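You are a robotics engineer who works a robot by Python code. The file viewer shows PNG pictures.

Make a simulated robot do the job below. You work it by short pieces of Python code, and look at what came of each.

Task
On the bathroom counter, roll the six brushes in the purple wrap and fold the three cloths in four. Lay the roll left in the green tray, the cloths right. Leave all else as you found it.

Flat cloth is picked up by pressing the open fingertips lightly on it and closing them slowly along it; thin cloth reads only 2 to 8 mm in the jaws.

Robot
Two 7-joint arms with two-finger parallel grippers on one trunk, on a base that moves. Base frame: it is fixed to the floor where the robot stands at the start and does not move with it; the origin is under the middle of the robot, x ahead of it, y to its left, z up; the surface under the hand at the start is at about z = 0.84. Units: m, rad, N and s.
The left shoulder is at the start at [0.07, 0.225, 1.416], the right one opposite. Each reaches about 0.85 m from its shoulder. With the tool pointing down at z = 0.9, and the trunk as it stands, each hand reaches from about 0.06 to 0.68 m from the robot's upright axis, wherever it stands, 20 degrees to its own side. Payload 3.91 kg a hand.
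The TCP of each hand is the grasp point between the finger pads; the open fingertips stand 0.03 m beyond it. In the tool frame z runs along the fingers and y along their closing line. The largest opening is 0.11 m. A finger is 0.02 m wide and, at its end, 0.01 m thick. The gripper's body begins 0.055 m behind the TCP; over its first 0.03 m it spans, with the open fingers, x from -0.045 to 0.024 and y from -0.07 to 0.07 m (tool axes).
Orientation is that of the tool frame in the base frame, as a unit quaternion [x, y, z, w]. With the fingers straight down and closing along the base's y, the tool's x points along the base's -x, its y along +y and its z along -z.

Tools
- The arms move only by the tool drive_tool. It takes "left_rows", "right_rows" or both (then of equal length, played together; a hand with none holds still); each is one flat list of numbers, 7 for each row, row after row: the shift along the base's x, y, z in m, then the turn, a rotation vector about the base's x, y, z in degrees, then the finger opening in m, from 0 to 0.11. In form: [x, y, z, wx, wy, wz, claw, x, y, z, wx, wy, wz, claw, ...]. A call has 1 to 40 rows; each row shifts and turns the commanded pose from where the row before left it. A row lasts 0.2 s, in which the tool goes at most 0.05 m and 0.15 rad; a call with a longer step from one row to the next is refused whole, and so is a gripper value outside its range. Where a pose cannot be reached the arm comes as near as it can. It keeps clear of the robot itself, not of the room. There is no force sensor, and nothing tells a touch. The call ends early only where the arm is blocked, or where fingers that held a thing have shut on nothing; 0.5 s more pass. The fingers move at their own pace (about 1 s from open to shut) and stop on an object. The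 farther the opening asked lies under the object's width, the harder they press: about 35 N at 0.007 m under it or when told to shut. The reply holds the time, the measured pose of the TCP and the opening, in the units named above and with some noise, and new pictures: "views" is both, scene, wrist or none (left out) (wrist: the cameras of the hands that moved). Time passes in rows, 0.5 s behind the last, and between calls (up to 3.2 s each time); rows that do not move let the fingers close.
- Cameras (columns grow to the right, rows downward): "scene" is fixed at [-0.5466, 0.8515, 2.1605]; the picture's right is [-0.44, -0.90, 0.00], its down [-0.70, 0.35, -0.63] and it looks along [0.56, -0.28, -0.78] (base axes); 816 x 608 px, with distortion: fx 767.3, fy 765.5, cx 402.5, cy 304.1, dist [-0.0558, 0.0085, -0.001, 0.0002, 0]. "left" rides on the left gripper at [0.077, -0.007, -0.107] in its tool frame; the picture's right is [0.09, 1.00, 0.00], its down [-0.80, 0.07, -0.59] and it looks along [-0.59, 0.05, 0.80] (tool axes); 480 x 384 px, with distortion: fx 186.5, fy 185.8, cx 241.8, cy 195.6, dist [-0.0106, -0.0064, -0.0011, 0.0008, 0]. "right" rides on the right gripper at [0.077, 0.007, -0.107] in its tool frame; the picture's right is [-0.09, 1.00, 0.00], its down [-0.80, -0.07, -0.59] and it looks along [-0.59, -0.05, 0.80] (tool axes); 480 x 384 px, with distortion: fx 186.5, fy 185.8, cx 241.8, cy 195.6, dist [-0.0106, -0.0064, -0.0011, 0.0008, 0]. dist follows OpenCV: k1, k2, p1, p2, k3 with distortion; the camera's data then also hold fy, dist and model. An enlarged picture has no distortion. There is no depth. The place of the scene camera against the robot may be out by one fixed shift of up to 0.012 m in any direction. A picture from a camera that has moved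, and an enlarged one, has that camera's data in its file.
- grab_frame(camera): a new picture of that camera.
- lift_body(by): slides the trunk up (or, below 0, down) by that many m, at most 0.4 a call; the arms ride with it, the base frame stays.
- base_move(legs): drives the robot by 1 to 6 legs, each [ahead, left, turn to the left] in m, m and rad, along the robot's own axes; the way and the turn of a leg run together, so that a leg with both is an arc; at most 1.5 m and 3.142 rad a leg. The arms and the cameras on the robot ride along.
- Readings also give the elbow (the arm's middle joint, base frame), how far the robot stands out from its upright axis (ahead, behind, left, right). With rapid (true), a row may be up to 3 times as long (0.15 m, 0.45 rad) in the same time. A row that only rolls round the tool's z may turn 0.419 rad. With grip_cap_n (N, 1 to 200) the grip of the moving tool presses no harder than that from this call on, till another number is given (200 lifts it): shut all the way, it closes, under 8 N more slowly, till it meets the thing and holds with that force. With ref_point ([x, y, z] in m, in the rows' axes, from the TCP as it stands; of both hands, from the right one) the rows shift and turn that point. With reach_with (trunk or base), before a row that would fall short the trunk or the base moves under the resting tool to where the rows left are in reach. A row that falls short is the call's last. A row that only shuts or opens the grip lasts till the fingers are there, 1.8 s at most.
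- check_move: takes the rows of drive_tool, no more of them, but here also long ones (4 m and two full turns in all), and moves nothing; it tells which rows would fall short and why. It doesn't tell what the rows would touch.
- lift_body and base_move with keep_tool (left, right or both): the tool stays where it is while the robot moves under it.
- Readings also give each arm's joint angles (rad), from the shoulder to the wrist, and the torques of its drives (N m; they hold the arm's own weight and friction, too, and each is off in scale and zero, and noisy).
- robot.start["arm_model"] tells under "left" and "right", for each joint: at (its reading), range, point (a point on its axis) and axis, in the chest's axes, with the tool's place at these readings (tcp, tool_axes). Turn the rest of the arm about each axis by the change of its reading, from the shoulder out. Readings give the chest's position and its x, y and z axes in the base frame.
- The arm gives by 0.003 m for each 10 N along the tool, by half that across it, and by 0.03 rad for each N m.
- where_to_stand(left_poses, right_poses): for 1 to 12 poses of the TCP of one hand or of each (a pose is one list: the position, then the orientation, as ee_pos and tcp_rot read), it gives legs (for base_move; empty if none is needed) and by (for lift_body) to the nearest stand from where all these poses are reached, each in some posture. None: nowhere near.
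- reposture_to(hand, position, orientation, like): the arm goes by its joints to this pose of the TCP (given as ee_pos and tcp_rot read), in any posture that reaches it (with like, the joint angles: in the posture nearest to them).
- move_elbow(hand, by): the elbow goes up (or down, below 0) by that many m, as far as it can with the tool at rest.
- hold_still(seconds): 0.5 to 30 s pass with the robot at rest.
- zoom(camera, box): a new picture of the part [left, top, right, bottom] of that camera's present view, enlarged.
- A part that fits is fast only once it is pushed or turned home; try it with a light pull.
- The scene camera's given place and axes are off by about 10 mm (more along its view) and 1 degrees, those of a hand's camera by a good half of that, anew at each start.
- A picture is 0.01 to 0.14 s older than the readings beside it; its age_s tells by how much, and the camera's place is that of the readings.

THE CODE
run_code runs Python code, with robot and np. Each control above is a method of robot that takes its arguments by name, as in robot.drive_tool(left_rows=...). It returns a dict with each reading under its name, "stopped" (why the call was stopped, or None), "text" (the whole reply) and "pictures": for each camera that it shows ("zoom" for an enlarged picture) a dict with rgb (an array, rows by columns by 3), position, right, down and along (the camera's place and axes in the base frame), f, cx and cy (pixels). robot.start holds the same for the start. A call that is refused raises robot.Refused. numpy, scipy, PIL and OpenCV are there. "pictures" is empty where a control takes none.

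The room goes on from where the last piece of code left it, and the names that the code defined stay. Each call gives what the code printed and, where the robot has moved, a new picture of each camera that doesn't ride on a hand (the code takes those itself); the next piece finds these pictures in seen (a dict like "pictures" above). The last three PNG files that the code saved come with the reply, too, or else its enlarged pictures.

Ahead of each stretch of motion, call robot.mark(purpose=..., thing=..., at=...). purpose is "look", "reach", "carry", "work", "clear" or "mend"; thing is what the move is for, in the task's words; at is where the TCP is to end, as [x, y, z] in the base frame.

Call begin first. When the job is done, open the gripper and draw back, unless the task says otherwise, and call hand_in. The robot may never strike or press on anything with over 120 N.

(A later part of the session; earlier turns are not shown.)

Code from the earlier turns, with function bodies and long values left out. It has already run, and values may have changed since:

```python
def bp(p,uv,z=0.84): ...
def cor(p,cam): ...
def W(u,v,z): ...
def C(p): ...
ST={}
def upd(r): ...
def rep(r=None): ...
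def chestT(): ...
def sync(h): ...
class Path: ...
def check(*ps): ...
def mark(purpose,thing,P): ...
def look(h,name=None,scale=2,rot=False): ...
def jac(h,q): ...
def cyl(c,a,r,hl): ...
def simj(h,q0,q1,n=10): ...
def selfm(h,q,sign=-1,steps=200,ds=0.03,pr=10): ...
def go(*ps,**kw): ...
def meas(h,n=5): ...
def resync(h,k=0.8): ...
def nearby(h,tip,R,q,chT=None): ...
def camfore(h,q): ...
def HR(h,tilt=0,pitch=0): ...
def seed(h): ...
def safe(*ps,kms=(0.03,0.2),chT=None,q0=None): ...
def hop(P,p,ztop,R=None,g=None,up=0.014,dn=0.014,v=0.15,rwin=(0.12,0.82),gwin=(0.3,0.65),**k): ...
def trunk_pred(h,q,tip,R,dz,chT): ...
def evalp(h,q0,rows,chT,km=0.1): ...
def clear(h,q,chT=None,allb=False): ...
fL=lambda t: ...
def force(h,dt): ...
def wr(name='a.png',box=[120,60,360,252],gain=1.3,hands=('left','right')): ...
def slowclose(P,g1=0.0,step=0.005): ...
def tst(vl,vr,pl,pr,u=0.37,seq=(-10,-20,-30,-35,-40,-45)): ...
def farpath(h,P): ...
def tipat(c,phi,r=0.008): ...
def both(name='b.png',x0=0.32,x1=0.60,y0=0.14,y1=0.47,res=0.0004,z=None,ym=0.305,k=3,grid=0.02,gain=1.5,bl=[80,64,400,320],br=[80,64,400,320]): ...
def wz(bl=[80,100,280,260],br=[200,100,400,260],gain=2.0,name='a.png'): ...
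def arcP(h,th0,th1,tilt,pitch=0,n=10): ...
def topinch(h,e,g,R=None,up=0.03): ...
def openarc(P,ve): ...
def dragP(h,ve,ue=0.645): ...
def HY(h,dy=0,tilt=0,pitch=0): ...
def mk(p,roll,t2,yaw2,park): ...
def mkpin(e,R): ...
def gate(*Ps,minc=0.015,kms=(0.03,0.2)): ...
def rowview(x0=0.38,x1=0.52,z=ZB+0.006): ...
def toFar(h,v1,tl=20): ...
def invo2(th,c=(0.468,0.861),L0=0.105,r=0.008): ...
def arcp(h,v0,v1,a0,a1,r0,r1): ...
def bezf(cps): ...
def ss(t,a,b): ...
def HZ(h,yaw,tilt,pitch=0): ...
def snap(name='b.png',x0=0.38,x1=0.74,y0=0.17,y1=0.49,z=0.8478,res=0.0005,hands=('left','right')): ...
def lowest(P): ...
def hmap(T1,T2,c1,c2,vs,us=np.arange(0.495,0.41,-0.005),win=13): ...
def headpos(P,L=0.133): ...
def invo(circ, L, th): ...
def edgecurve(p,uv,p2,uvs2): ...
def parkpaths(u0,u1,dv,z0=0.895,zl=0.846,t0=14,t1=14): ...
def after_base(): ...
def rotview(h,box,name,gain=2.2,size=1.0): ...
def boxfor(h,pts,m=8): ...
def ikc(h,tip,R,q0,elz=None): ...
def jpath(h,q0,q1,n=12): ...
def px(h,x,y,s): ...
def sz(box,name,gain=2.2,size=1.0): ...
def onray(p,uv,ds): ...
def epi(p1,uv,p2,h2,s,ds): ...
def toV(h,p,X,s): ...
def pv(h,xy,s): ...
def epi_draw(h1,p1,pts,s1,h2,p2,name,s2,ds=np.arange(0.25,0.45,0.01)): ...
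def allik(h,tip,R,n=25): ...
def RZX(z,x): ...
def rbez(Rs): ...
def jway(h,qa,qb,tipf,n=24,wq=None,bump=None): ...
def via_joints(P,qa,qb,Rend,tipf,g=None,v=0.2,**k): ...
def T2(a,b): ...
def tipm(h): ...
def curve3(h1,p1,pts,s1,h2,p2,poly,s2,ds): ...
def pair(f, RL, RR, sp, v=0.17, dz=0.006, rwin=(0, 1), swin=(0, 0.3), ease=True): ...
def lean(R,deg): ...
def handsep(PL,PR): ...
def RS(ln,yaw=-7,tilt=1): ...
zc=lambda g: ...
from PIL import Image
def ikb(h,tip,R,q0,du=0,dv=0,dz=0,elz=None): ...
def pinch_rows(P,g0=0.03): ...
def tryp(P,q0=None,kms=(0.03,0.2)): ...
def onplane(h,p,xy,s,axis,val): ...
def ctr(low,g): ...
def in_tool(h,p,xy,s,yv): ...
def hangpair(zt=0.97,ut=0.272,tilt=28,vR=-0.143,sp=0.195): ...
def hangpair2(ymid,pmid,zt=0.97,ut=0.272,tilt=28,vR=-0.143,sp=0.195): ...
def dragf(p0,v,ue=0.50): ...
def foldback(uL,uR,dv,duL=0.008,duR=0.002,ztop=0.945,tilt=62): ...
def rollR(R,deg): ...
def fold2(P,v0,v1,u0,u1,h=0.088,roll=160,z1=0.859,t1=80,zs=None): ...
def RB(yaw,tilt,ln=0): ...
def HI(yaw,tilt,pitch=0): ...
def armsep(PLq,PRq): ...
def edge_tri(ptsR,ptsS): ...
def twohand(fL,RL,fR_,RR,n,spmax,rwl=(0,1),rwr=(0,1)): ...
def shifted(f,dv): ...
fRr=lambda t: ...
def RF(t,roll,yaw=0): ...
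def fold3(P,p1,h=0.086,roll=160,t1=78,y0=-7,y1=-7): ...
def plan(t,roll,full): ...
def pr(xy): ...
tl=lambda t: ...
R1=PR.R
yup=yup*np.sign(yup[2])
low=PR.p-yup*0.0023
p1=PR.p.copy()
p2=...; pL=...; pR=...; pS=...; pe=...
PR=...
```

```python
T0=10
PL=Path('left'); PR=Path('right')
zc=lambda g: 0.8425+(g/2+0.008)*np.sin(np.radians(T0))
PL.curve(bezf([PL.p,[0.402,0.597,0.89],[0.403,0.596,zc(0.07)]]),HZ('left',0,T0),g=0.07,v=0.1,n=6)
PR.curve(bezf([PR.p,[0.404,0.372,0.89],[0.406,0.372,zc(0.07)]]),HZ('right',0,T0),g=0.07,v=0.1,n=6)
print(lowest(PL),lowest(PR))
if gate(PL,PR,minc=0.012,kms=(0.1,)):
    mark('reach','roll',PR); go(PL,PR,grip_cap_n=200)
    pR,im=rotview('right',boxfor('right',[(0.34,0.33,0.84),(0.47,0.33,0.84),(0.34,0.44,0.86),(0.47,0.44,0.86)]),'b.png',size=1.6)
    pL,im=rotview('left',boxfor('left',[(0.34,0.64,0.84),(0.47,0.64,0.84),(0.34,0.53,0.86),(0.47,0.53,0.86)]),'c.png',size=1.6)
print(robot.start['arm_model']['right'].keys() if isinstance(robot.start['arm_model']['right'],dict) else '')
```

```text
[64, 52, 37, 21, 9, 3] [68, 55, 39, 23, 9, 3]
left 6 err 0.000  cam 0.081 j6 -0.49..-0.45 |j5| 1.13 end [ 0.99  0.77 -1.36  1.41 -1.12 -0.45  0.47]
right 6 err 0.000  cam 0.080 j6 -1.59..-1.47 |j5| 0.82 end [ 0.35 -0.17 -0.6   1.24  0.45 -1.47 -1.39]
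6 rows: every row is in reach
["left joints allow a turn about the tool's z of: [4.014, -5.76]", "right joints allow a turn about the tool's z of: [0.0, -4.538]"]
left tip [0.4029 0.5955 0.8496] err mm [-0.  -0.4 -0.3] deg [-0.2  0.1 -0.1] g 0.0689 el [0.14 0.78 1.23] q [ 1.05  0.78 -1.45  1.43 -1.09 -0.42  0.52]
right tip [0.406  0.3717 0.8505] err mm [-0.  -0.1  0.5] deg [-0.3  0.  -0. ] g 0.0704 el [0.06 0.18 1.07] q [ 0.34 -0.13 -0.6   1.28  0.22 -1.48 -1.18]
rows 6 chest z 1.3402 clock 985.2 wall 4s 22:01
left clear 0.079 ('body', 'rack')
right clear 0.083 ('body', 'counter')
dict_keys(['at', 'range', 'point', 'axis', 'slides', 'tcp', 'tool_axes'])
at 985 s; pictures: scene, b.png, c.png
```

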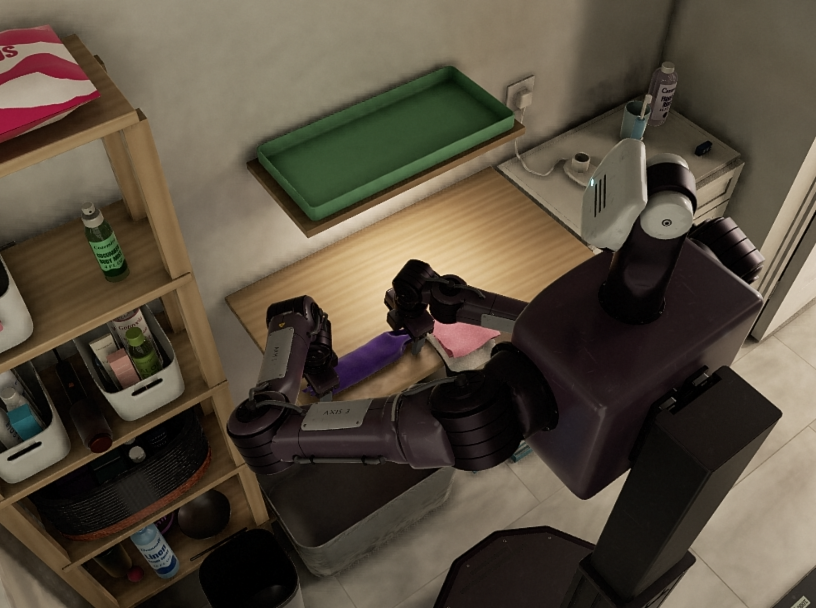

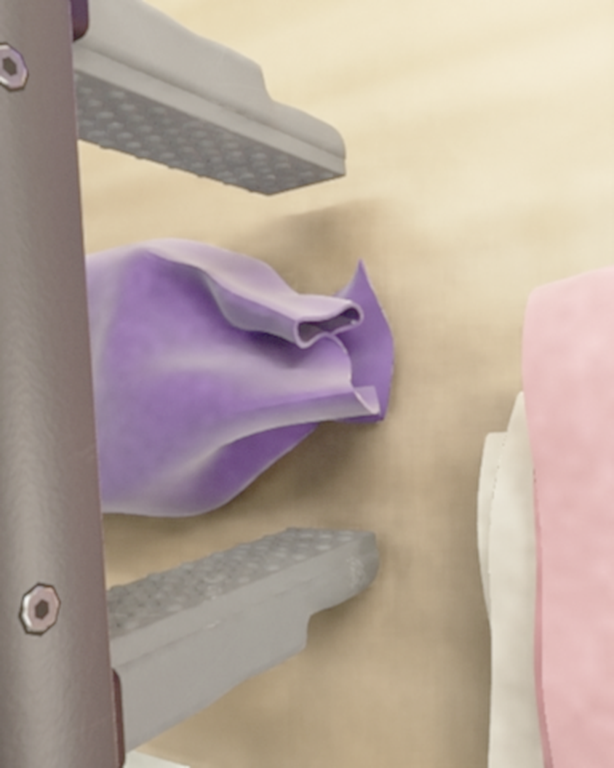

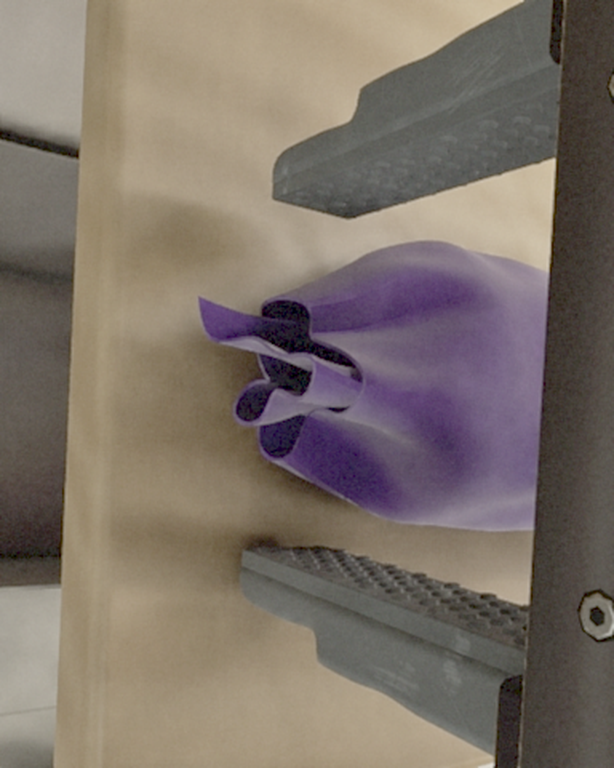

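```python
SP=0.222
def rollpath(h,z0,stage='all',P=None):
    dv=0 if h=='left' else -SP
    if P is None:
        P=Path(h); P.p=np.array([0.404,0.593+dv,z0]); P.R=HZ(h,0,T0)
    tl=lambda t: np.interp(t,[0,0.4,0.7,1],[T0,52,60,46])
    f=bezf([P.p,[0.40,0.585+dv,1.10],[0.33,0.50+dv,1.30],[0.45,0.447+dv,1.34],[0.67,0.447+dv,1.28]])
    n=22
    for k in range(1,n+1):
        t=k/n; t=0.6*t+0.4*(3*t*t-2*t**3); P._add(f(t),HZ(h,0,tl(t)),0.0)
    if stage=='all':
        P.curve(bezf([P.p,[0.69,0.447+dv,1.22],[0.65,0.447+dv,1.19],[0.61,0.447+dv,1.181]]),HZ(h,0,24),v=0.1)
    return P
ch,Rc=chestT(); cT=(ch+[0,0,0.1],Rc)
qR=np.array(ST['right_joint angles'])
for h,q0 in [('left',ST['left_joint angles']),('right',qR),('right',ikb('right',[0.406,0.372,0.8505],HZ('right',0,T0),[0.7,0.4,-1.2,1.3,-0.5,-1.0,-0.3],elz=1.17))]:
    P=rollpath(h,0.944)
    Q,s=evalp(h,q0,P.rows,cT,0.1); print(h,s); print(np.round(Q[::4],2),np.round(Q[-1],2))
print([np.round(r[0],2) for r in P.rows[::2]])
print(np.round(robot.start['arm_model']['right']['range'],2))
```

```text
right du 0.00 dz 0.00 e 0.0000 0.000 [ 0.93  0.07 -1.2   1.01 -1.25 -0.81  0.64] el [0.19 0.13 1.17] cl 0.059 ('j5', 'shelf')
left err 0.000 shel 0.025(body,r30) cam 0.081 j6 -1.05..-0.46 |j5| 1.41
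[[ 1.04  0.81 -1.43  1.5  -1.07 -0.46  0.52]
 [ 1.01  1.02 -1.3   1.96 -1.04 -0.71  0.66]
 [ 1.01  1.06 -1.17  2.29 -1.06 -1.03  0.77]
 [ 1.49  0.81 -1.39  2.19 -1.41 -0.95  1.22]
 [ 1.5   0.61 -1.29  1.78 -1.28 -0.85  0.9 ]
 [ 1.52  0.34 -1.27  1.11 -1.06 -0.67  0.45]
 [ 1.49  0.16 -1.21  0.72 -1.01 -0.6   0.23]
 [ 1.43  0.1  -1.09  0.61 -1.19 -0.64  0.22]] [ 1.42  0.1  -1.04  0.63 -1.29 -0.67  0.26]
right err 0.000 shel 0.025(body,r30) cam 0.056 j6 -1.57..-1.28 |j5| 0.44
[[ 0.32 -0.09 -0.64  1.35  0.2  -1.48 -1.13]
 [ 0.35  0.2  -0.86  1.8   0.21 -1.54 -0.89]
 [ 0.65  0.58 -1.15  2.17  0.18 -1.55 -0.53]
 [ 0.52  0.53 -0.77  2.23  0.11 -1.54 -0.77]
 [ 0.55  0.19 -0.39  1.92 -0.08 -1.48 -1.05]
 [ 0.86  0.04 -0.27  1.34 -0.2  -1.35 -1.1 ]
 [ 0.98  0.02 -0.26  1.03 -0.28 -1.28 -1.05]
 [ 0.92 -0.02 -0.17  1.03 -0.4  -1.45 -1.01]] [ 0.89 -0.05 -0.12  1.07 -0.44 -1.55 -1.  ]
right err 0.000 shel 0.025(body,r30) cam 0.081 j6 -1.04..-0.38 |j5| 1.43
[[ 0.92  0.12 -1.2   1.13 -1.26 -0.86  0.7 ]
 [ 1.19  0.3  -1.47  1.65 -1.39 -0.87  1.22]
 [ 1.86  0.27 -2.    2.08 -1.36 -0.79  1.86]
 [ 1.92  0.55 -1.84  2.14 -1.36 -0.8   1.59]
 [ 1.81  0.67 -1.69  1.83 -1.12 -0.68  1.05]
 [ 1.69  0.45 -1.58  1.2  -1.   -0.46  0.62]
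 [ 1.59  0.28 -1.48  0.82 -1.01 -0.39  0.41]
 [ 1.52  0.23 -1.37  0.73 -1.2  -0.39  0.38]] [ 1.5   0.24 -1.32  0.75 -1.29 -0.41  0.4 ]
[array([0.4 , 0.37, 0.96]), array([0.4 , 0.36, 1.01]), array([0.39, 0.35, 1.07]), array([0.39, 0.33, 1.13]), array([0.39, 0.31, 1.19]), array([0.4 , 0.29, 1.24]), array([0.43, 0.27, 1.27]), array([0.47, 0.25, 1.3 ]), array([0.53, 0.24, 1.3 ]), array([0.59, 0.23, 1.3 ]), array([0.64, 0.23, 1.29]), array([0.67, 0.22, 1.27]), array([0.67, 0.22, 1.24]), array([0.66, 0.22, 1.21]), array([0.63, 0.22, 1.19]), array([0.61, 0.22, 1.18])]
[[-1.15  2.97]
 [-0.4   2.57]
 [-2.57  2.57]
 [ 0.03  2.51]
 [-1.47  1.47]
 [-2.01  2.01]
 [-3.    3.  ]]
at 985 s; pictures: none, as the robot has not moved
```

```python
PL=Path('left'); PR=Path('right')
for k,g in enumerate((0.058,0.046,0.034,0.024,0.014,0.0,0.0)):
    PL._add(np.array([0.403,0.593 if k else 0.5945,zc(max(g,0.006))-0.0005]),PL.R,g); PR._add(np.array([0.406,0.372,zc(max(g,0.006))-0.0005]),PR.R,g)
PL.hold(1); PR.hold(1)
print(lowest(PL))
mark('reach','roll',PR); go(PL,PR,grip_cap_n=15)
gl,gr=ST['left_grip_width'],ST['right_grip_width']
if 0.002<gl<0.009 and 0.002<gr<0.009:
    P=Path('right'); P.p=P.p+[0,0,0.1]; mark('carry','roll',P)
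    r=upd(robot.lift_body(by=0.1)); after_base(); rep(); print(r.get('stopped'))
pS=sz(boxfor('scene',[(0.33,0.33,0.84),(0.47,0.33,0.98),(0.33,0.64,0.84),(0.47,0.64,0.98)],m=2),'a.png')
pR,im=rotview('right',[100,0,380,224],'b.png',size=1.6)
pL,im=rotview('left',[100,0,380,224],'c.png',size=1.6)
```

```text
[2, 2, 2, 2, 2, 3, 3, 3]
["left joints allow a turn about the tool's z of: [4.014, -5.585]", "right joints allow a turn about the tool's z of: [0.0, -4.538]"]
left tip [0.4027 0.5916 0.8448] err mm [-0.3 -1.1  0.8] deg [-0.6 -0.1 -0. ] g 0.0053 el [0.14 0.77 1.23] q [ 1.04  0.77 -1.45  1.42 -1.08 -0.42  0.51]
right tip [0.4058 0.3713 0.8444] err mm [-0.2 -0.7  0.4] deg [-0.  -0.   0.2] g 0.0046 el [0.06 0.18 1.07] q [ 0.33 -0.13 -0.58  1.27  0.21 -1.46 -1.18]
rows 8 chest z 1.3403 clock 994.7 wall 102s 22:04
left clear 0.078 ('body', 'counter')
right clear 0.078 ('body', 'counter')
left p [0.3975 0.5927 0.9726] z [ 0.173 -0.008 -0.985] y [ 0.98 -0.    0.17] g 0.0053 el [0.142 0.776 1.329] q [ 1.06  0.77 -1.49  1.43 -1.07 -0.4   0.52]
right p [0.4011 0.3724 0.9729] z [ 0.174  0.001 -0.985] y [-0.98 -0.   -0.17] g 0.0046 el [0.059 0.177 1.165] q [ 0.33 -0.12 -0.58  1.27  0.14 -1.47 -1.11]
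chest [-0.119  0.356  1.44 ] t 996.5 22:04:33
None
at 996 s; pictures: scene, a.png, b.png, c.png
```

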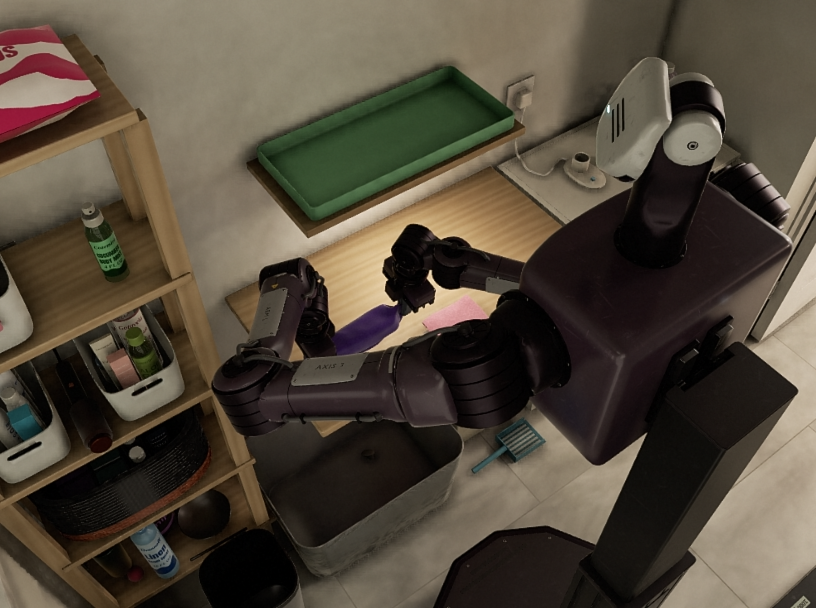

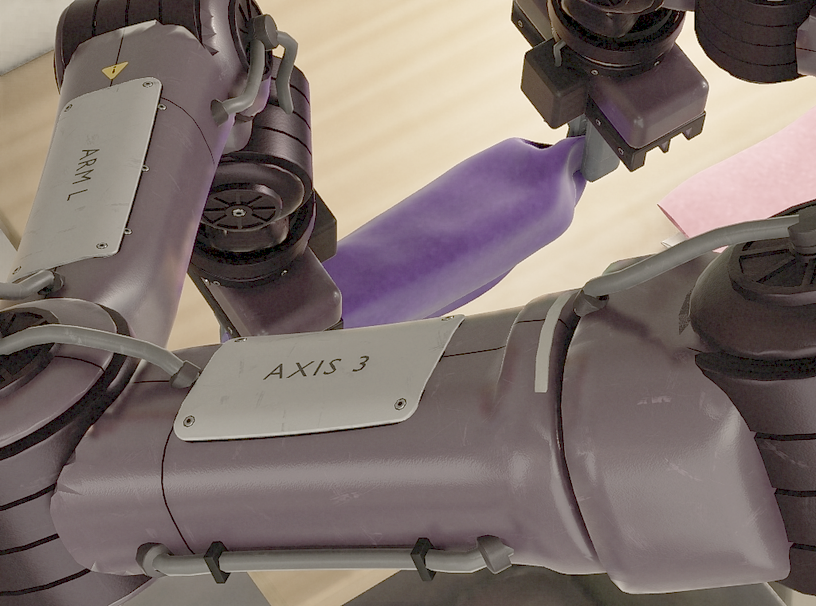

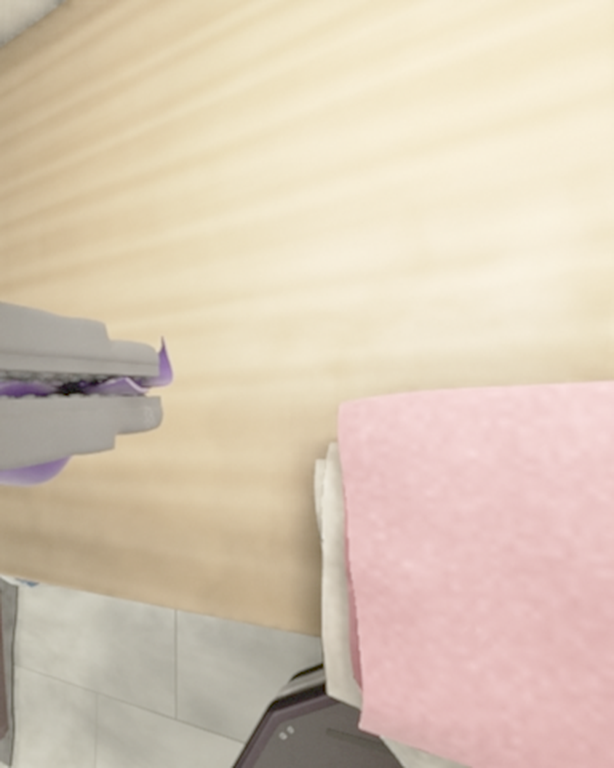

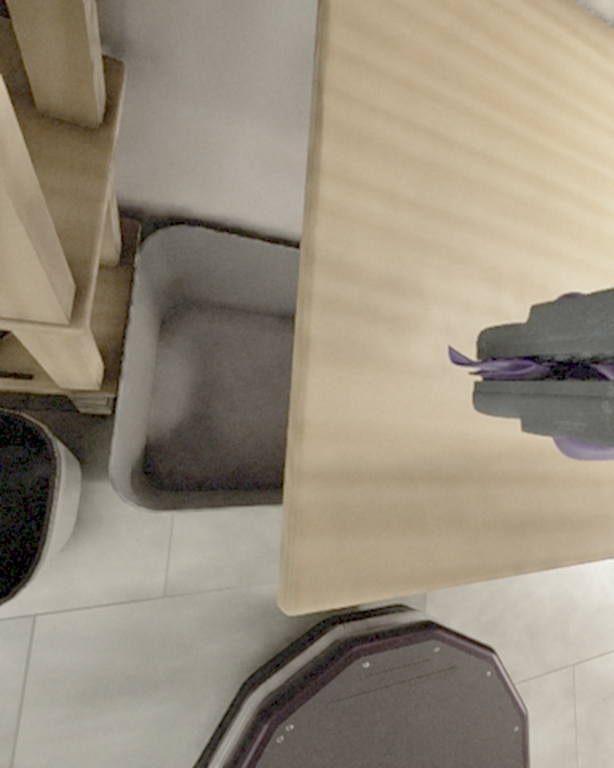

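```python
def rp(h):
    P=Path(h); dv=0 if h=='left' else -SP
    tl=lambda t: np.interp(t,[0,0.4,0.7,1],[T0,50,56,42])
    f=bezf([P.p,[0.40,0.585+dv,1.10],[0.33,0.50+dv,1.30],[0.45,0.447+dv,1.335],[0.665,0.447+dv,1.262]])
    n=20
    for k in range(1,n+1):
        t=k/n; t=0.6*t+0.4*(3*t*t-2*t**3); P._add(f(t),HZ(h,0,tl(t)),0.0)
    return P
PL,PR=rp('left'),rp('right')
print(max(np.linalg.norm(r[:3]) for r in PL.flat()),max(np.linalg.norm(r[3:6]) for r in PL.flat()))
A,B=rp('left'),rp('right')
for P,dv in ((A,0),(B,-SP)): P.curve(bezf([P.p,[0.675,0.447+dv,1.21],[0.65,0.447+dv,1.187],[0.615,0.447+dv,1.181]]),HZ(P.h,0,26),v=0.1)
check(A,B)
if gate(PL,PR,minc=0.018,kms=(0.1,)):
    mark('carry','roll',PR); go(PL,PR,grip_cap_n=15)
    pS=sz(boxfor('scene',[(0.5,0.15,1.17),(0.74,0.15,1.30),(0.5,0.51,1.17),(0.74,0.51,1.30)],m=2),'a.png')
    pR,im=rotview('right',[0,0,480,384],'b.png',size=1.4)
    pL,im=rotview('left',[0,0,480,384],'c.png',size=1.4)
```

```text
0.03379127111281885 5.8100000000000085
27 rows: every row is in reach
left 20 err 0.000  cam 0.081 j6 -0.99..-0.46 |j5| 1.37 end [ 1.59  0.22 -1.4   0.85 -1.05 -0.49  0.43]
right 20 err 0.000  cam 0.055 j6 -1.60..-1.34 |j5| 0.18 end [ 0.94 -0.   -0.24  1.14 -0.18 -1.34 -1.16]
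20 rows: every row is in reach
["left joints allow a turn about the tool's z of: [4.189, -5.061]", "right joints allow a turn about the tool's z of: [1.745, -4.189]"]
left tip [0.6668 0.4464 1.261 ] err mm [ 1.7 -0.8 -1.1] deg [ 0.4 -0.4  0.3] g 0.0051 el [0.24 0.63 1.47] q [ 1.69  0.22 -1.63  0.9  -1.02 -0.35  0.6 ]
right tip [0.6671 0.2235 1.2621] err mm [ 2.2 -1.6  0.1] deg [0.2 0.1 0. ] g 0.0044 el [0.2  0.15 1.27] q [ 0.91 -0.05 -0.21  1.18  0.09 -1.36 -1.44]
rows 20 chest z 1.4394 clock 1001.8 wall 43s 22:05
left clear 0.073 ('body', 'shelf')
right clear 0.075 ('body', 'shelf')
at 1002 s; pictures: scene, a.png, b.png, c.png
```

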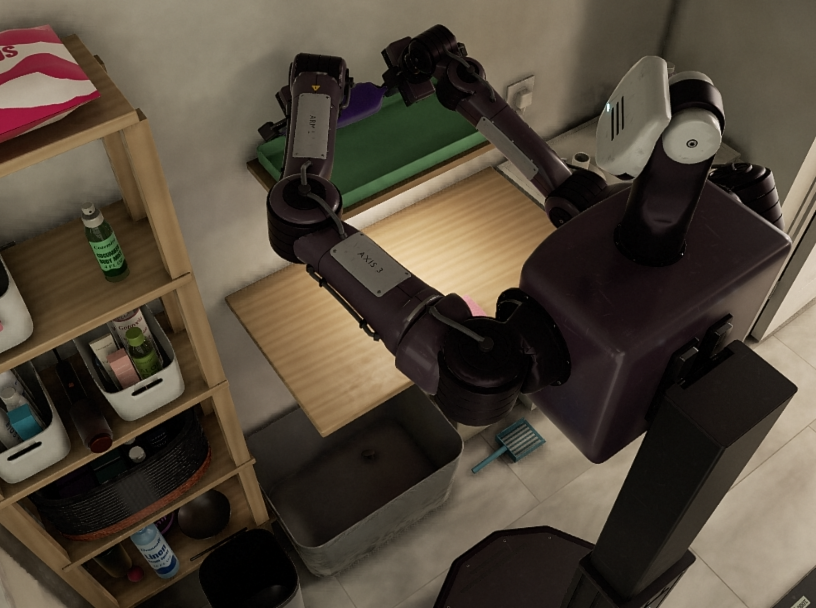

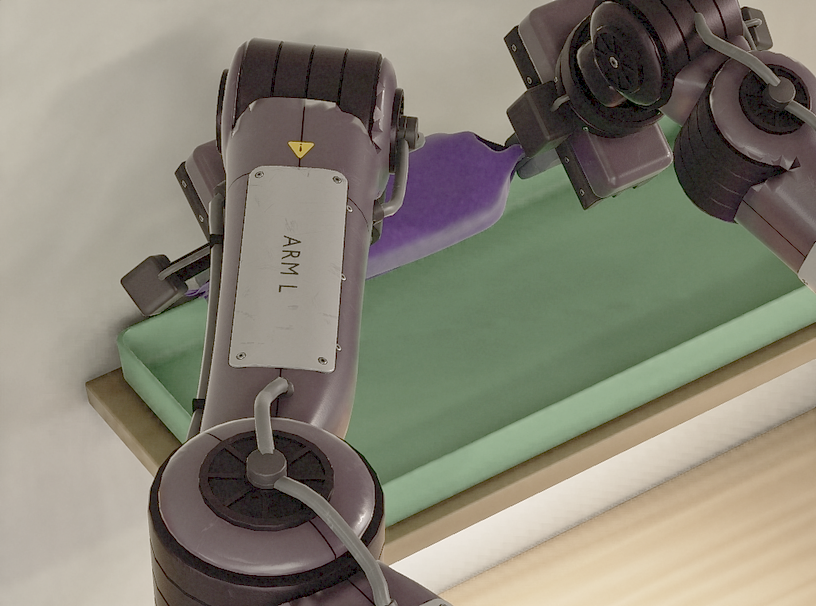

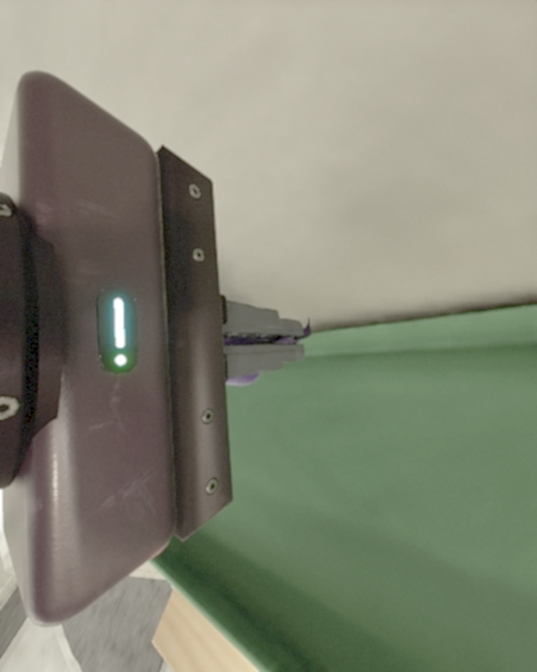

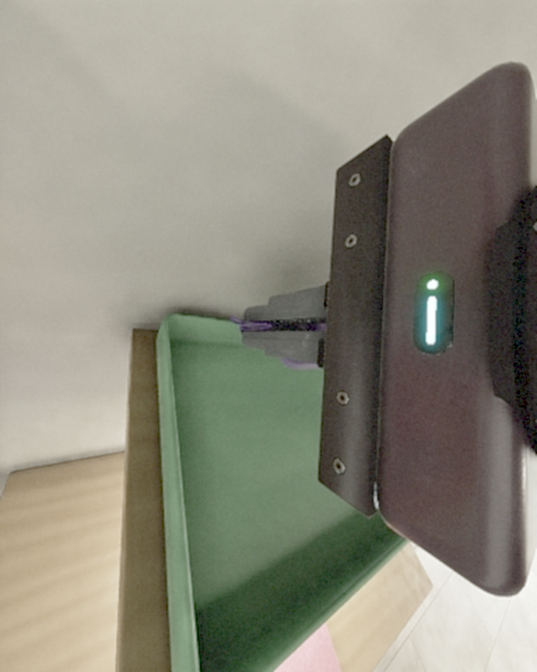

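```python
print('shelf corner',T2(('scene',pS,(86,383),1),('left',pL,(133,329),1.4)))
print('rim corner',T2(('scene',pS,(120,335),1),('left',pL,(165,317),1.4)))
print('left rim',[np.round(onplane('left',pL,xy,1.4,2,1.20),3) for xy in [(159,400),(168,600),(172,400),(184,600)]])
PL=Path('left'); PR=Path('right')
for P,dv in ((PL,0),(PR,-SP)): P.curve(bezf([P.p,[0.675,0.446+dv,1.215],[0.655,0.446+dv,1.19],[0.62,0.446+dv,1.183]]),HZ(P.h,0,24),v=0.1,n=9)
if gate(PL,PR,minc=0.018,kms=(0.1,)):
    mark('carry','roll',PR); go(PL,PR,grip_cap_n=15)
    pS=sz(boxfor('scene',[(0.5,0.15,1.17),(0.74,0.15,1.25),(0.5,0.51,1.17),(0.74,0.51,1.25)],m=2),'a.png')
    pR,im=rotview('right',[120,20,360,212],'b.png',size=1.4)
    pL,im=rotview('left',[120,20,360,212],'c.png',size=1.4)
```

```text
shelf corner (array([0.73868706, 0.51265377, 1.17125981]), np.float64(0.1))
rim corner (array([0.70518677, 0.49653932, 1.2239618 ]), np.float64(0.1))
left rim [array([0.648, 0.499, 1.2  ]), array([0.553, 0.499, 1.2  ]), array([0.647, 0.49 , 1.2  ]), array([0.55 , 0.492, 1.2  ])]
left 9 err 0.000 shel 0.027(body,r8) cam 0.081 j6 -0.35..-0.31 |j5| 1.25 end [ 1.54  0.08 -1.38  0.58 -1.25 -0.35  0.39]
right 9 err 0.000 shel 0.027(body,r8) cam 0.073 j6 -1.54..-1.35 |j5| 0.18 end [ 0.9  -0.07 -0.15  1.06 -0.18 -1.54 -1.22]
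9 rows: every row is in reach
["left joints allow a turn about the tool's z of: [4.189, -5.236]", "right joints allow a turn about the tool's z of: [2.793, -4.014]"]
left tip [0.6232 0.4456 1.1828] err mm [ 3.1 -0.6 -0.2] deg [ 0.4 -0.2  0.2] g 0.0051 el [0.24 0.58 1.45] q [ 1.61  0.06 -1.6   0.6  -1.22 -0.18  0.5 ]
right tip [0.6196 0.2233 1.1837] err mm [-0.3 -0.7  0.7] deg [ 0.1  0.1 -0.1] g 0.0044 el [0.19 0.16 1.26] q [ 0.88 -0.08 -0.16  1.09  0.05 -1.56 -1.43]
rows 9 chest z 1.4394 clock 1004.9 wall 22s 22:06
left clear 0.028 ('body', 'shelf')
right clear 0.030 ('body', 'shelf')
at 1005 s; pictures: scene, a.png, b.png, c.png
```

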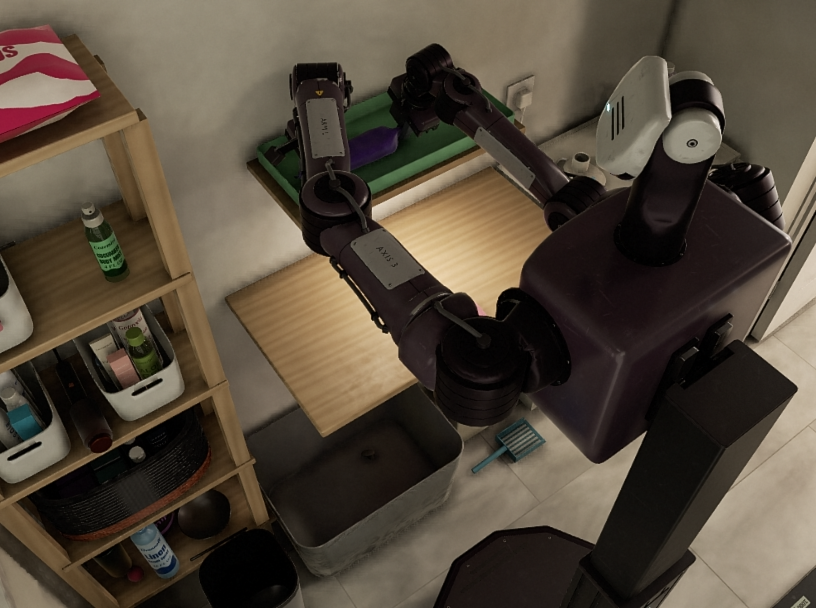

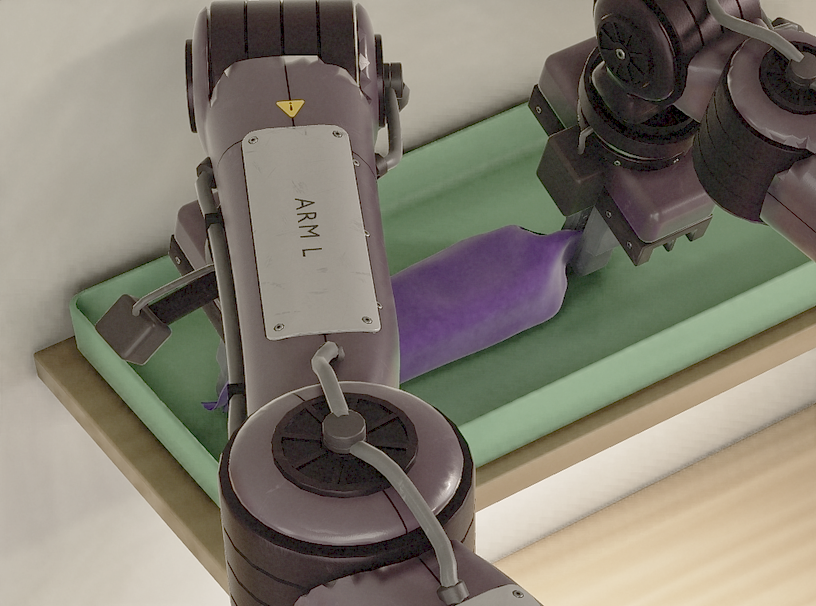

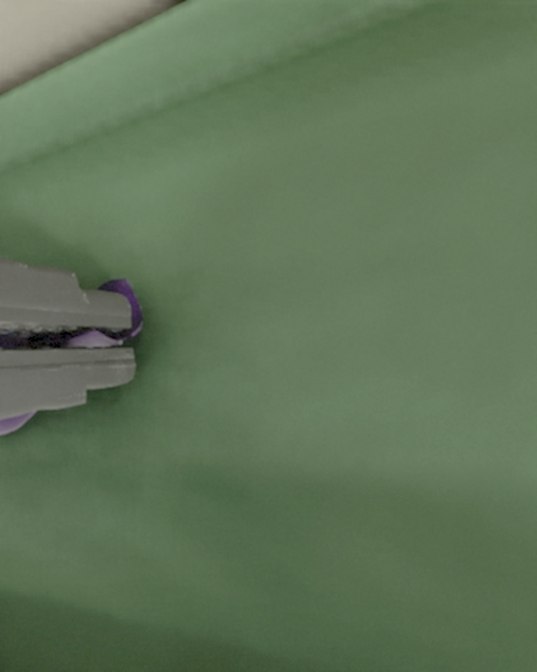

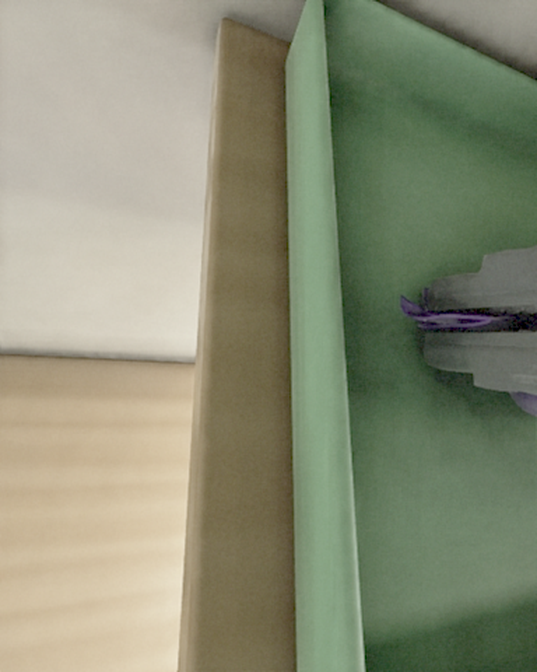

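```python
PL=Path('left'); PR=Path('right')
for P in (PL,PR):
    p0=P.p.copy()
    for g in (0.014,0.026,0.038,0.046): P._add(p0+[0,0,(g-0.005)/2*np.sin(np.radians(24))],P.R,g)
    P.hold(1)
p=PL.p.copy(); PL.curve(bezf([p,p+[-0.015,0.006,0.05],[0.58,0.47,1.31],[0.42,0.56,1.30],[0.36,0.66,1.16]]),HZ('left',0,52),v=0.22,rwin=(0.15,0.8),n=14)
p=PR.p.copy(); PR.curve(bezf([p,p+[-0.015,-0.006,0.05],[0.58,0.21,1.31],[0.42,0.22,1.30],[0.38,0.24,1.16]]),HZ('right',0,66),v=0.22,rwin=(0.15,0.8),n=14)
print([np.round(r[0],2) for r in PR.rows[5:]])
if gate(PL,PR,minc=0.018,kms=(0.1,)):
    mark('clear','roll',PR); go(PL,PR,grip_cap_n=200)
    pS=sz(boxfor('scene',[(0.5,0.0,1.17),(0.74,0.0,1.22),(0.5,0.51,1.17),(0.74,0.51,1.22)],m=2),'a.png')
```

```text
[array([0.62, 0.22, 1.2 ]), array([0.61, 0.22, 1.22]), array([0.6 , 0.22, 1.24]), array([0.58, 0.22, 1.26]), array([0.56, 0.22, 1.27]), array([0.54, 0.22, 1.27]), array([0.51, 0.22, 1.27]), array([0.48, 0.22, 1.27]), array([0.45, 0.22, 1.26]), array([0.43, 0.23, 1.24]), array([0.41, 0.23, 1.22]), array([0.39, 0.24, 1.19]), array([0.38, 0.24, 1.17]), array([0.38, 0.24, 1.16])]
left 19 err 0.000 shel 0.029(body,r1) cam 0.081 j6 -0.77..-0.18 |j5| 1.38 end [ 0.85  1.66 -1.34  2.37 -0.23 -0.69  0.16]
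right 19 err 0.000 shel 0.029(body,r1) cam 0.064 j6 -1.65..-1.29 |j5| 0.83 end [ 1.75  0.65 -2.47  2.27  0.25 -1.42  0.43]
19 rows: every row is in reach
["left joints allow a turn about the tool's z of: [3.142, -2.793]", "right joints allow a turn about the tool's z of: [5.061, -1.745]"]
left tip [0.3597 0.6597 1.1612] err mm [-0.3 -0.4  1.2] deg [0.2 0.2 0.2] g 0.0455 el [-0.06  0.88  1.44] q [ 1.26  1.64 -1.72  2.37 -0.28 -0.72  0.17]
right tip [0.3802 0.2391 1.1608] err mm [ 0.3 -0.8  0.8] deg [ 0.1  0.1 -0.1] g 0.0462 el [ 0.08 -0.06  1.24] q [ 0.56  0.73 -1.49  2.2   1.36 -1.02 -1.38]
rows 19 chest z 1.44 clock 1010.0 wall 17s 22:07
left clear 0.153 ('body', 'rack')
right clear 0.179 ('body', 'shelf')
at 1010 s; pictures: scene, a.png
```

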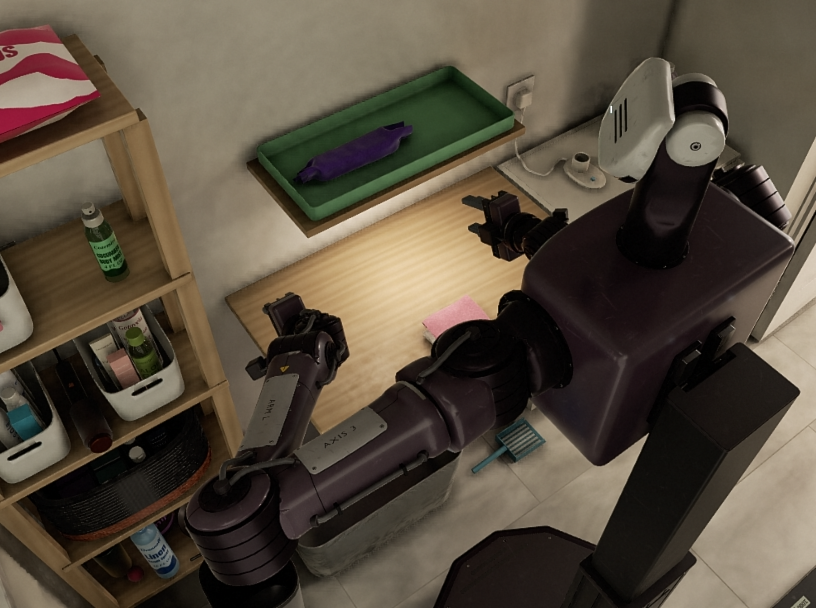

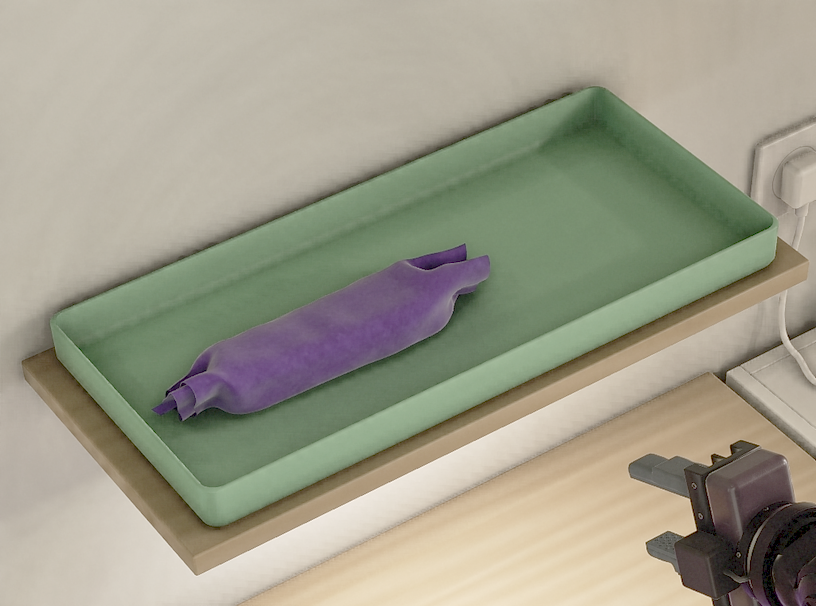

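```python
print('roll ends',np.round(C(bp(pS,(490,260),1.195)),3),np.round(C(bp(pS,(153,410),1.18)),3))
PR=Path('right'); p=PR.p.copy(); pe=np.array([0.225,0.270,0.832])
PR.curve(bezf([p,[0.34,0.245,1.05],[0.22,0.265,0.95],pe]),RF(78,180,0),g=0.10,v=0.22)
A=Path('right'); A.rows=list(PR.rows); A.p,A.R,A.g=PR.p.copy(),PR.R,PR.g; A.line([0.308,0.27,0.845]); check(A)
if gate(PR,minc=0.018,kms=(0.1,)):
    mark('reach','cloths',PR); go(PR,grip_cap_n=200)
    pS=sz(boxfor('scene',[(0.24,0.19,0.80),(0.44,0.19,0.88),(0.24,0.36,0.80),(0.44,0.36,0.88)],m=6),'a.png')
    pR,im=rotview('right',[60,0,420,288],'b.png',size=2)
```

```text
roll ends [0.613 0.201 1.195] [0.631 0.468 1.18 ]
14 rows: every row is in reach
right 10 err 0.000  cam 0.081 j6 -0.95..0.08 |j5| 1.40 end [-0.09  0.07 -1.36  0.7   1.34  0.08 -0.65]
10 rows: every row is in reach
["right joints allow a turn about the tool's z of: [3.316, -2.443]"]
right tip [0.2248 0.2693 0.8333] err mm [-0.2 -0.6  1.2] deg [ 0.2 -0.2 -0.1] g 0.0997 el [-0.1   0.13  1.14] q [-0.19  0.07 -1.11  0.81  1.22  0.3  -0.79]
rows 10 chest z 1.4397 clock 1012.4 wall 3s 22:07
right clear 0.174 ('body', 'counter')
at 1012 s; pictures: scene, a.png, b.png
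```

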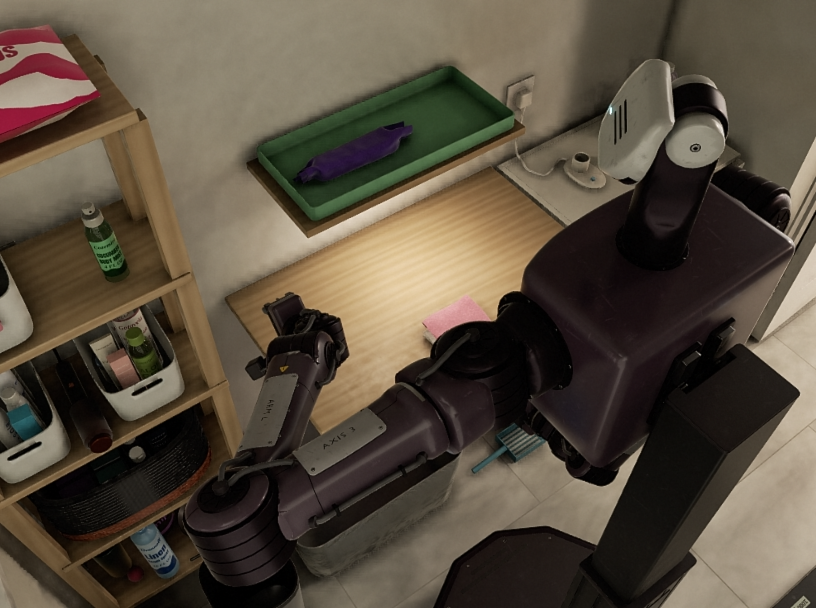

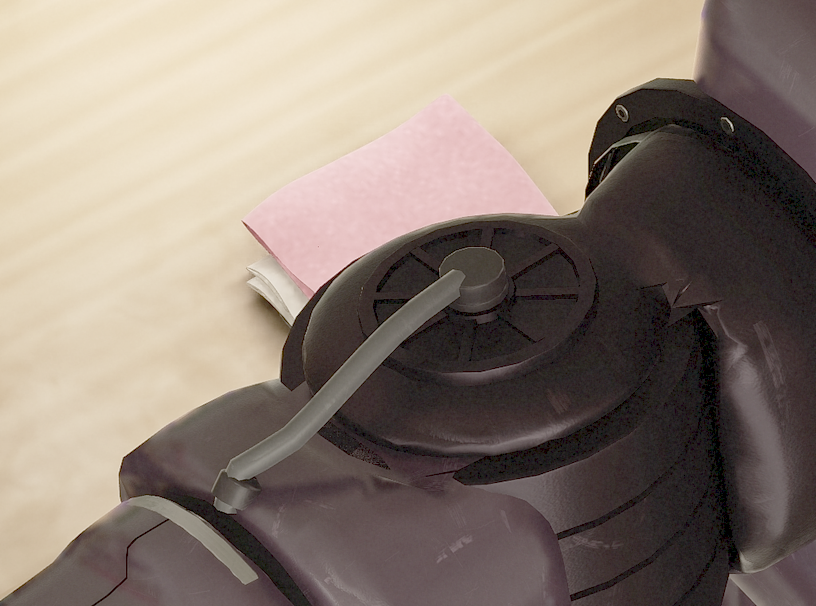

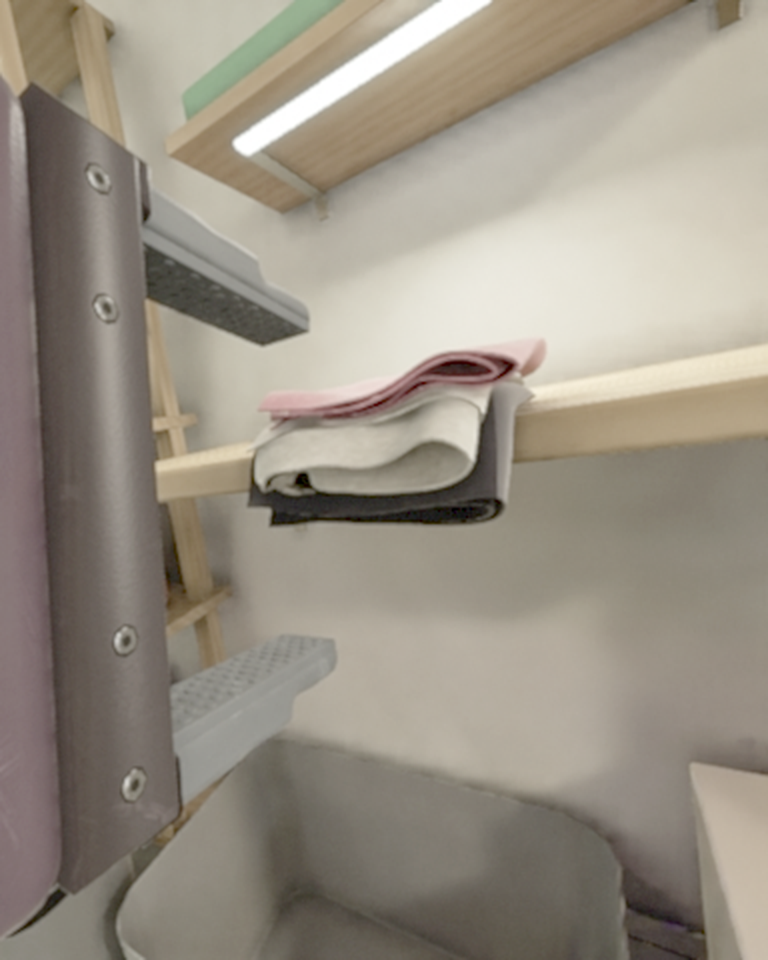

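```python
pR,im=rotview('right',boxfor('right',[(0.27,0.2,0.79),(0.28,0.34,0.79),(0.29,0.2,0.87),(0.33,0.19,0.84)],m=3),'b.png',size=2)
pR0,_=rotview('right',[60,0,420,288],None)
for nm,xy in [('grey hem R',(505,508)),('grey top R',(512,390)),('white inner R',(478,455)),('white outer R',(487,400)),('pink R',(520,368)),('pink far R',(545,345))]:
    print(nm,[np.round(onplane('right',pR0,xy,2,1,v),3) for v in (0.2,0.21,0.22)])
for nm,xy in [('grey hem L',(271,525)),('grey hem L2',(250,505)),('pink L',(258,409)),('white outer L',(250,448))]:
    print(nm,[np.round(onplane('right',pR0,xy,2,1,v),3) for v in (0.325,0.335,0.345)])
for nm,xy in [('grey mid',(370,522)),('pink mid',(370,408)),('white mid',(370,420))]:
    print(nm,[np.round(onplane('right',pR0,xy,2,0,u),3) for u in (0.27,0.28,0.29,0.30)])
pL=cor(look('left'),'left'); Image.fromarray((255*(np.rot90(pL['rgb'],1)/255.)**(1/2.0)).astype(np.uint8)).save('c.png')
```

```text
grey hem R [array([0.158, 0.2  , 0.838]), array([0.234, 0.21 , 0.82 ]), array([0.309, 0.22 , 0.802])]
grey top R [array([0.186, 0.2  , 0.853]), array([0.29 , 0.21 , 0.851]), array([0.395, 0.22 , 0.848])]
white inner R [array([0.144, 0.2  , 0.848]), array([0.204, 0.21 , 0.84 ]), array([0.265, 0.22 , 0.832])]
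white outer R [array([0.156, 0.2  , 0.853]), array([0.228, 0.21 , 0.851]), array([0.301, 0.22 , 0.848])]
pink R [array([0.207, 0.2  , 0.857]), array([0.333, 0.21 , 0.859]), array([0.46, 0.22, 0.86])]
pink far R [array([0.335, 0.2  , 0.866]), array([0.599, 0.21 , 0.877]), array([0.863, 0.22 , 0.889])]
grey hem L [array([0.288, 0.325, 0.805]), array([0.303, 0.335, 0.801]), array([0.318, 0.345, 0.798])]
grey hem L2 [array([0.273, 0.325, 0.82 ]), array([0.287, 0.335, 0.817]), array([0.301, 0.345, 0.814])]
pink L [array([0.297, 0.325, 0.865]), array([0.313, 0.335, 0.866]), array([0.328, 0.345, 0.867])]
white outer L [array([0.283, 0.325, 0.847]), array([0.297, 0.335, 0.846]), array([0.312, 0.345, 0.845])]
grey mid [array([0.27 , 0.264, 0.809]), array([0.28 , 0.268, 0.806]), array([0.29 , 0.272, 0.804]), array([0.3  , 0.276, 0.801])]
pink mid [array([0.27 , 0.256, 0.855]), array([0.28 , 0.26 , 0.855]), array([0.29 , 0.264, 0.854]), array([0.3  , 0.267, 0.854])]
white mid [array([0.27 , 0.257, 0.85 ]), array([0.28 , 0.261, 0.85 ]), array([0.29 , 0.265, 0.849]), array([0.3  , 0.268, 0.849])]
at 1012 s; pictures: b.png, c.png
```

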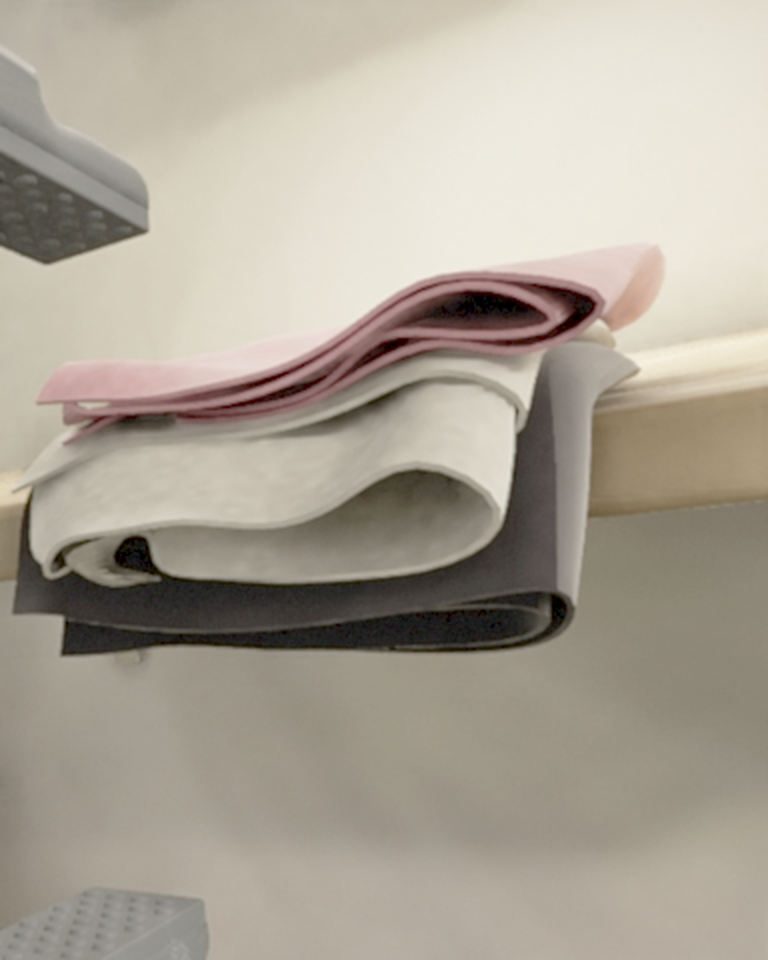

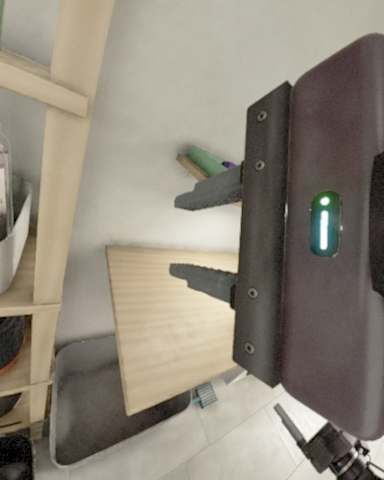

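```python
PR=Path('right'); RG=RF(82,180,0); yup=RG.apply([0,1,0]); yup=yup*np.sign(yup[2])
cc=lambda u,z,g: np.array([u,0.268,z])+yup*g/2
PR.curve(bezf([PR.p,cc(0.29,0.778,0.105),cc(0.319,0.788,0.105)]),RG,g=0.105,v=0.13,gwin=(0,0.3))
for u,z,g in [(0.314,0.797,0.098),(0.310,0.806,0.088),(0.307,0.816,0.076),(0.305,0.825,0.064),(0.304,0.833,0.054),(0.304,0.839,0.044),(0.307,0.840,0.036)]: PR._add(cc(u,z,g),RG,g)
if gate(PR,minc=0.018,kms=(0.1,)):
    mark('reach','cloths',PR); go(PR,grip_cap_n=200)
    pR,im=rotview('right',boxfor('right',[(0.26,0.23,0.81),(0.26,0.31,0.81),(0.29,0.2,0.88),(0.33,0.19,0.84)],m=3),'b.png',size=2)
```

```text
right 13 err 0.000  cam 0.081 j6 0.31..0.43 |j5| 1.19 end [-0.12  0.04 -0.88  0.87  1.    0.4  -0.96]
13 rows: every row is in reach
["right joints allow a turn about the tool's z of: [3.142, -2.618]"]
right tip [0.3085 0.268  0.8586] err mm [-1.   0.   0.8] deg [-0.1 -0.  -0.1] g 0.0359 el [-0.06  0.12  1.14] q [-0.06  0.08 -1.07  0.83  1.14  0.26 -0.83]
rows 13 chest z 1.4397 clock 1015.4 wall 9s 22:08
right clear 0.098 ('body', 'counter')
at 1015 s; pictures: scene, b.png
```

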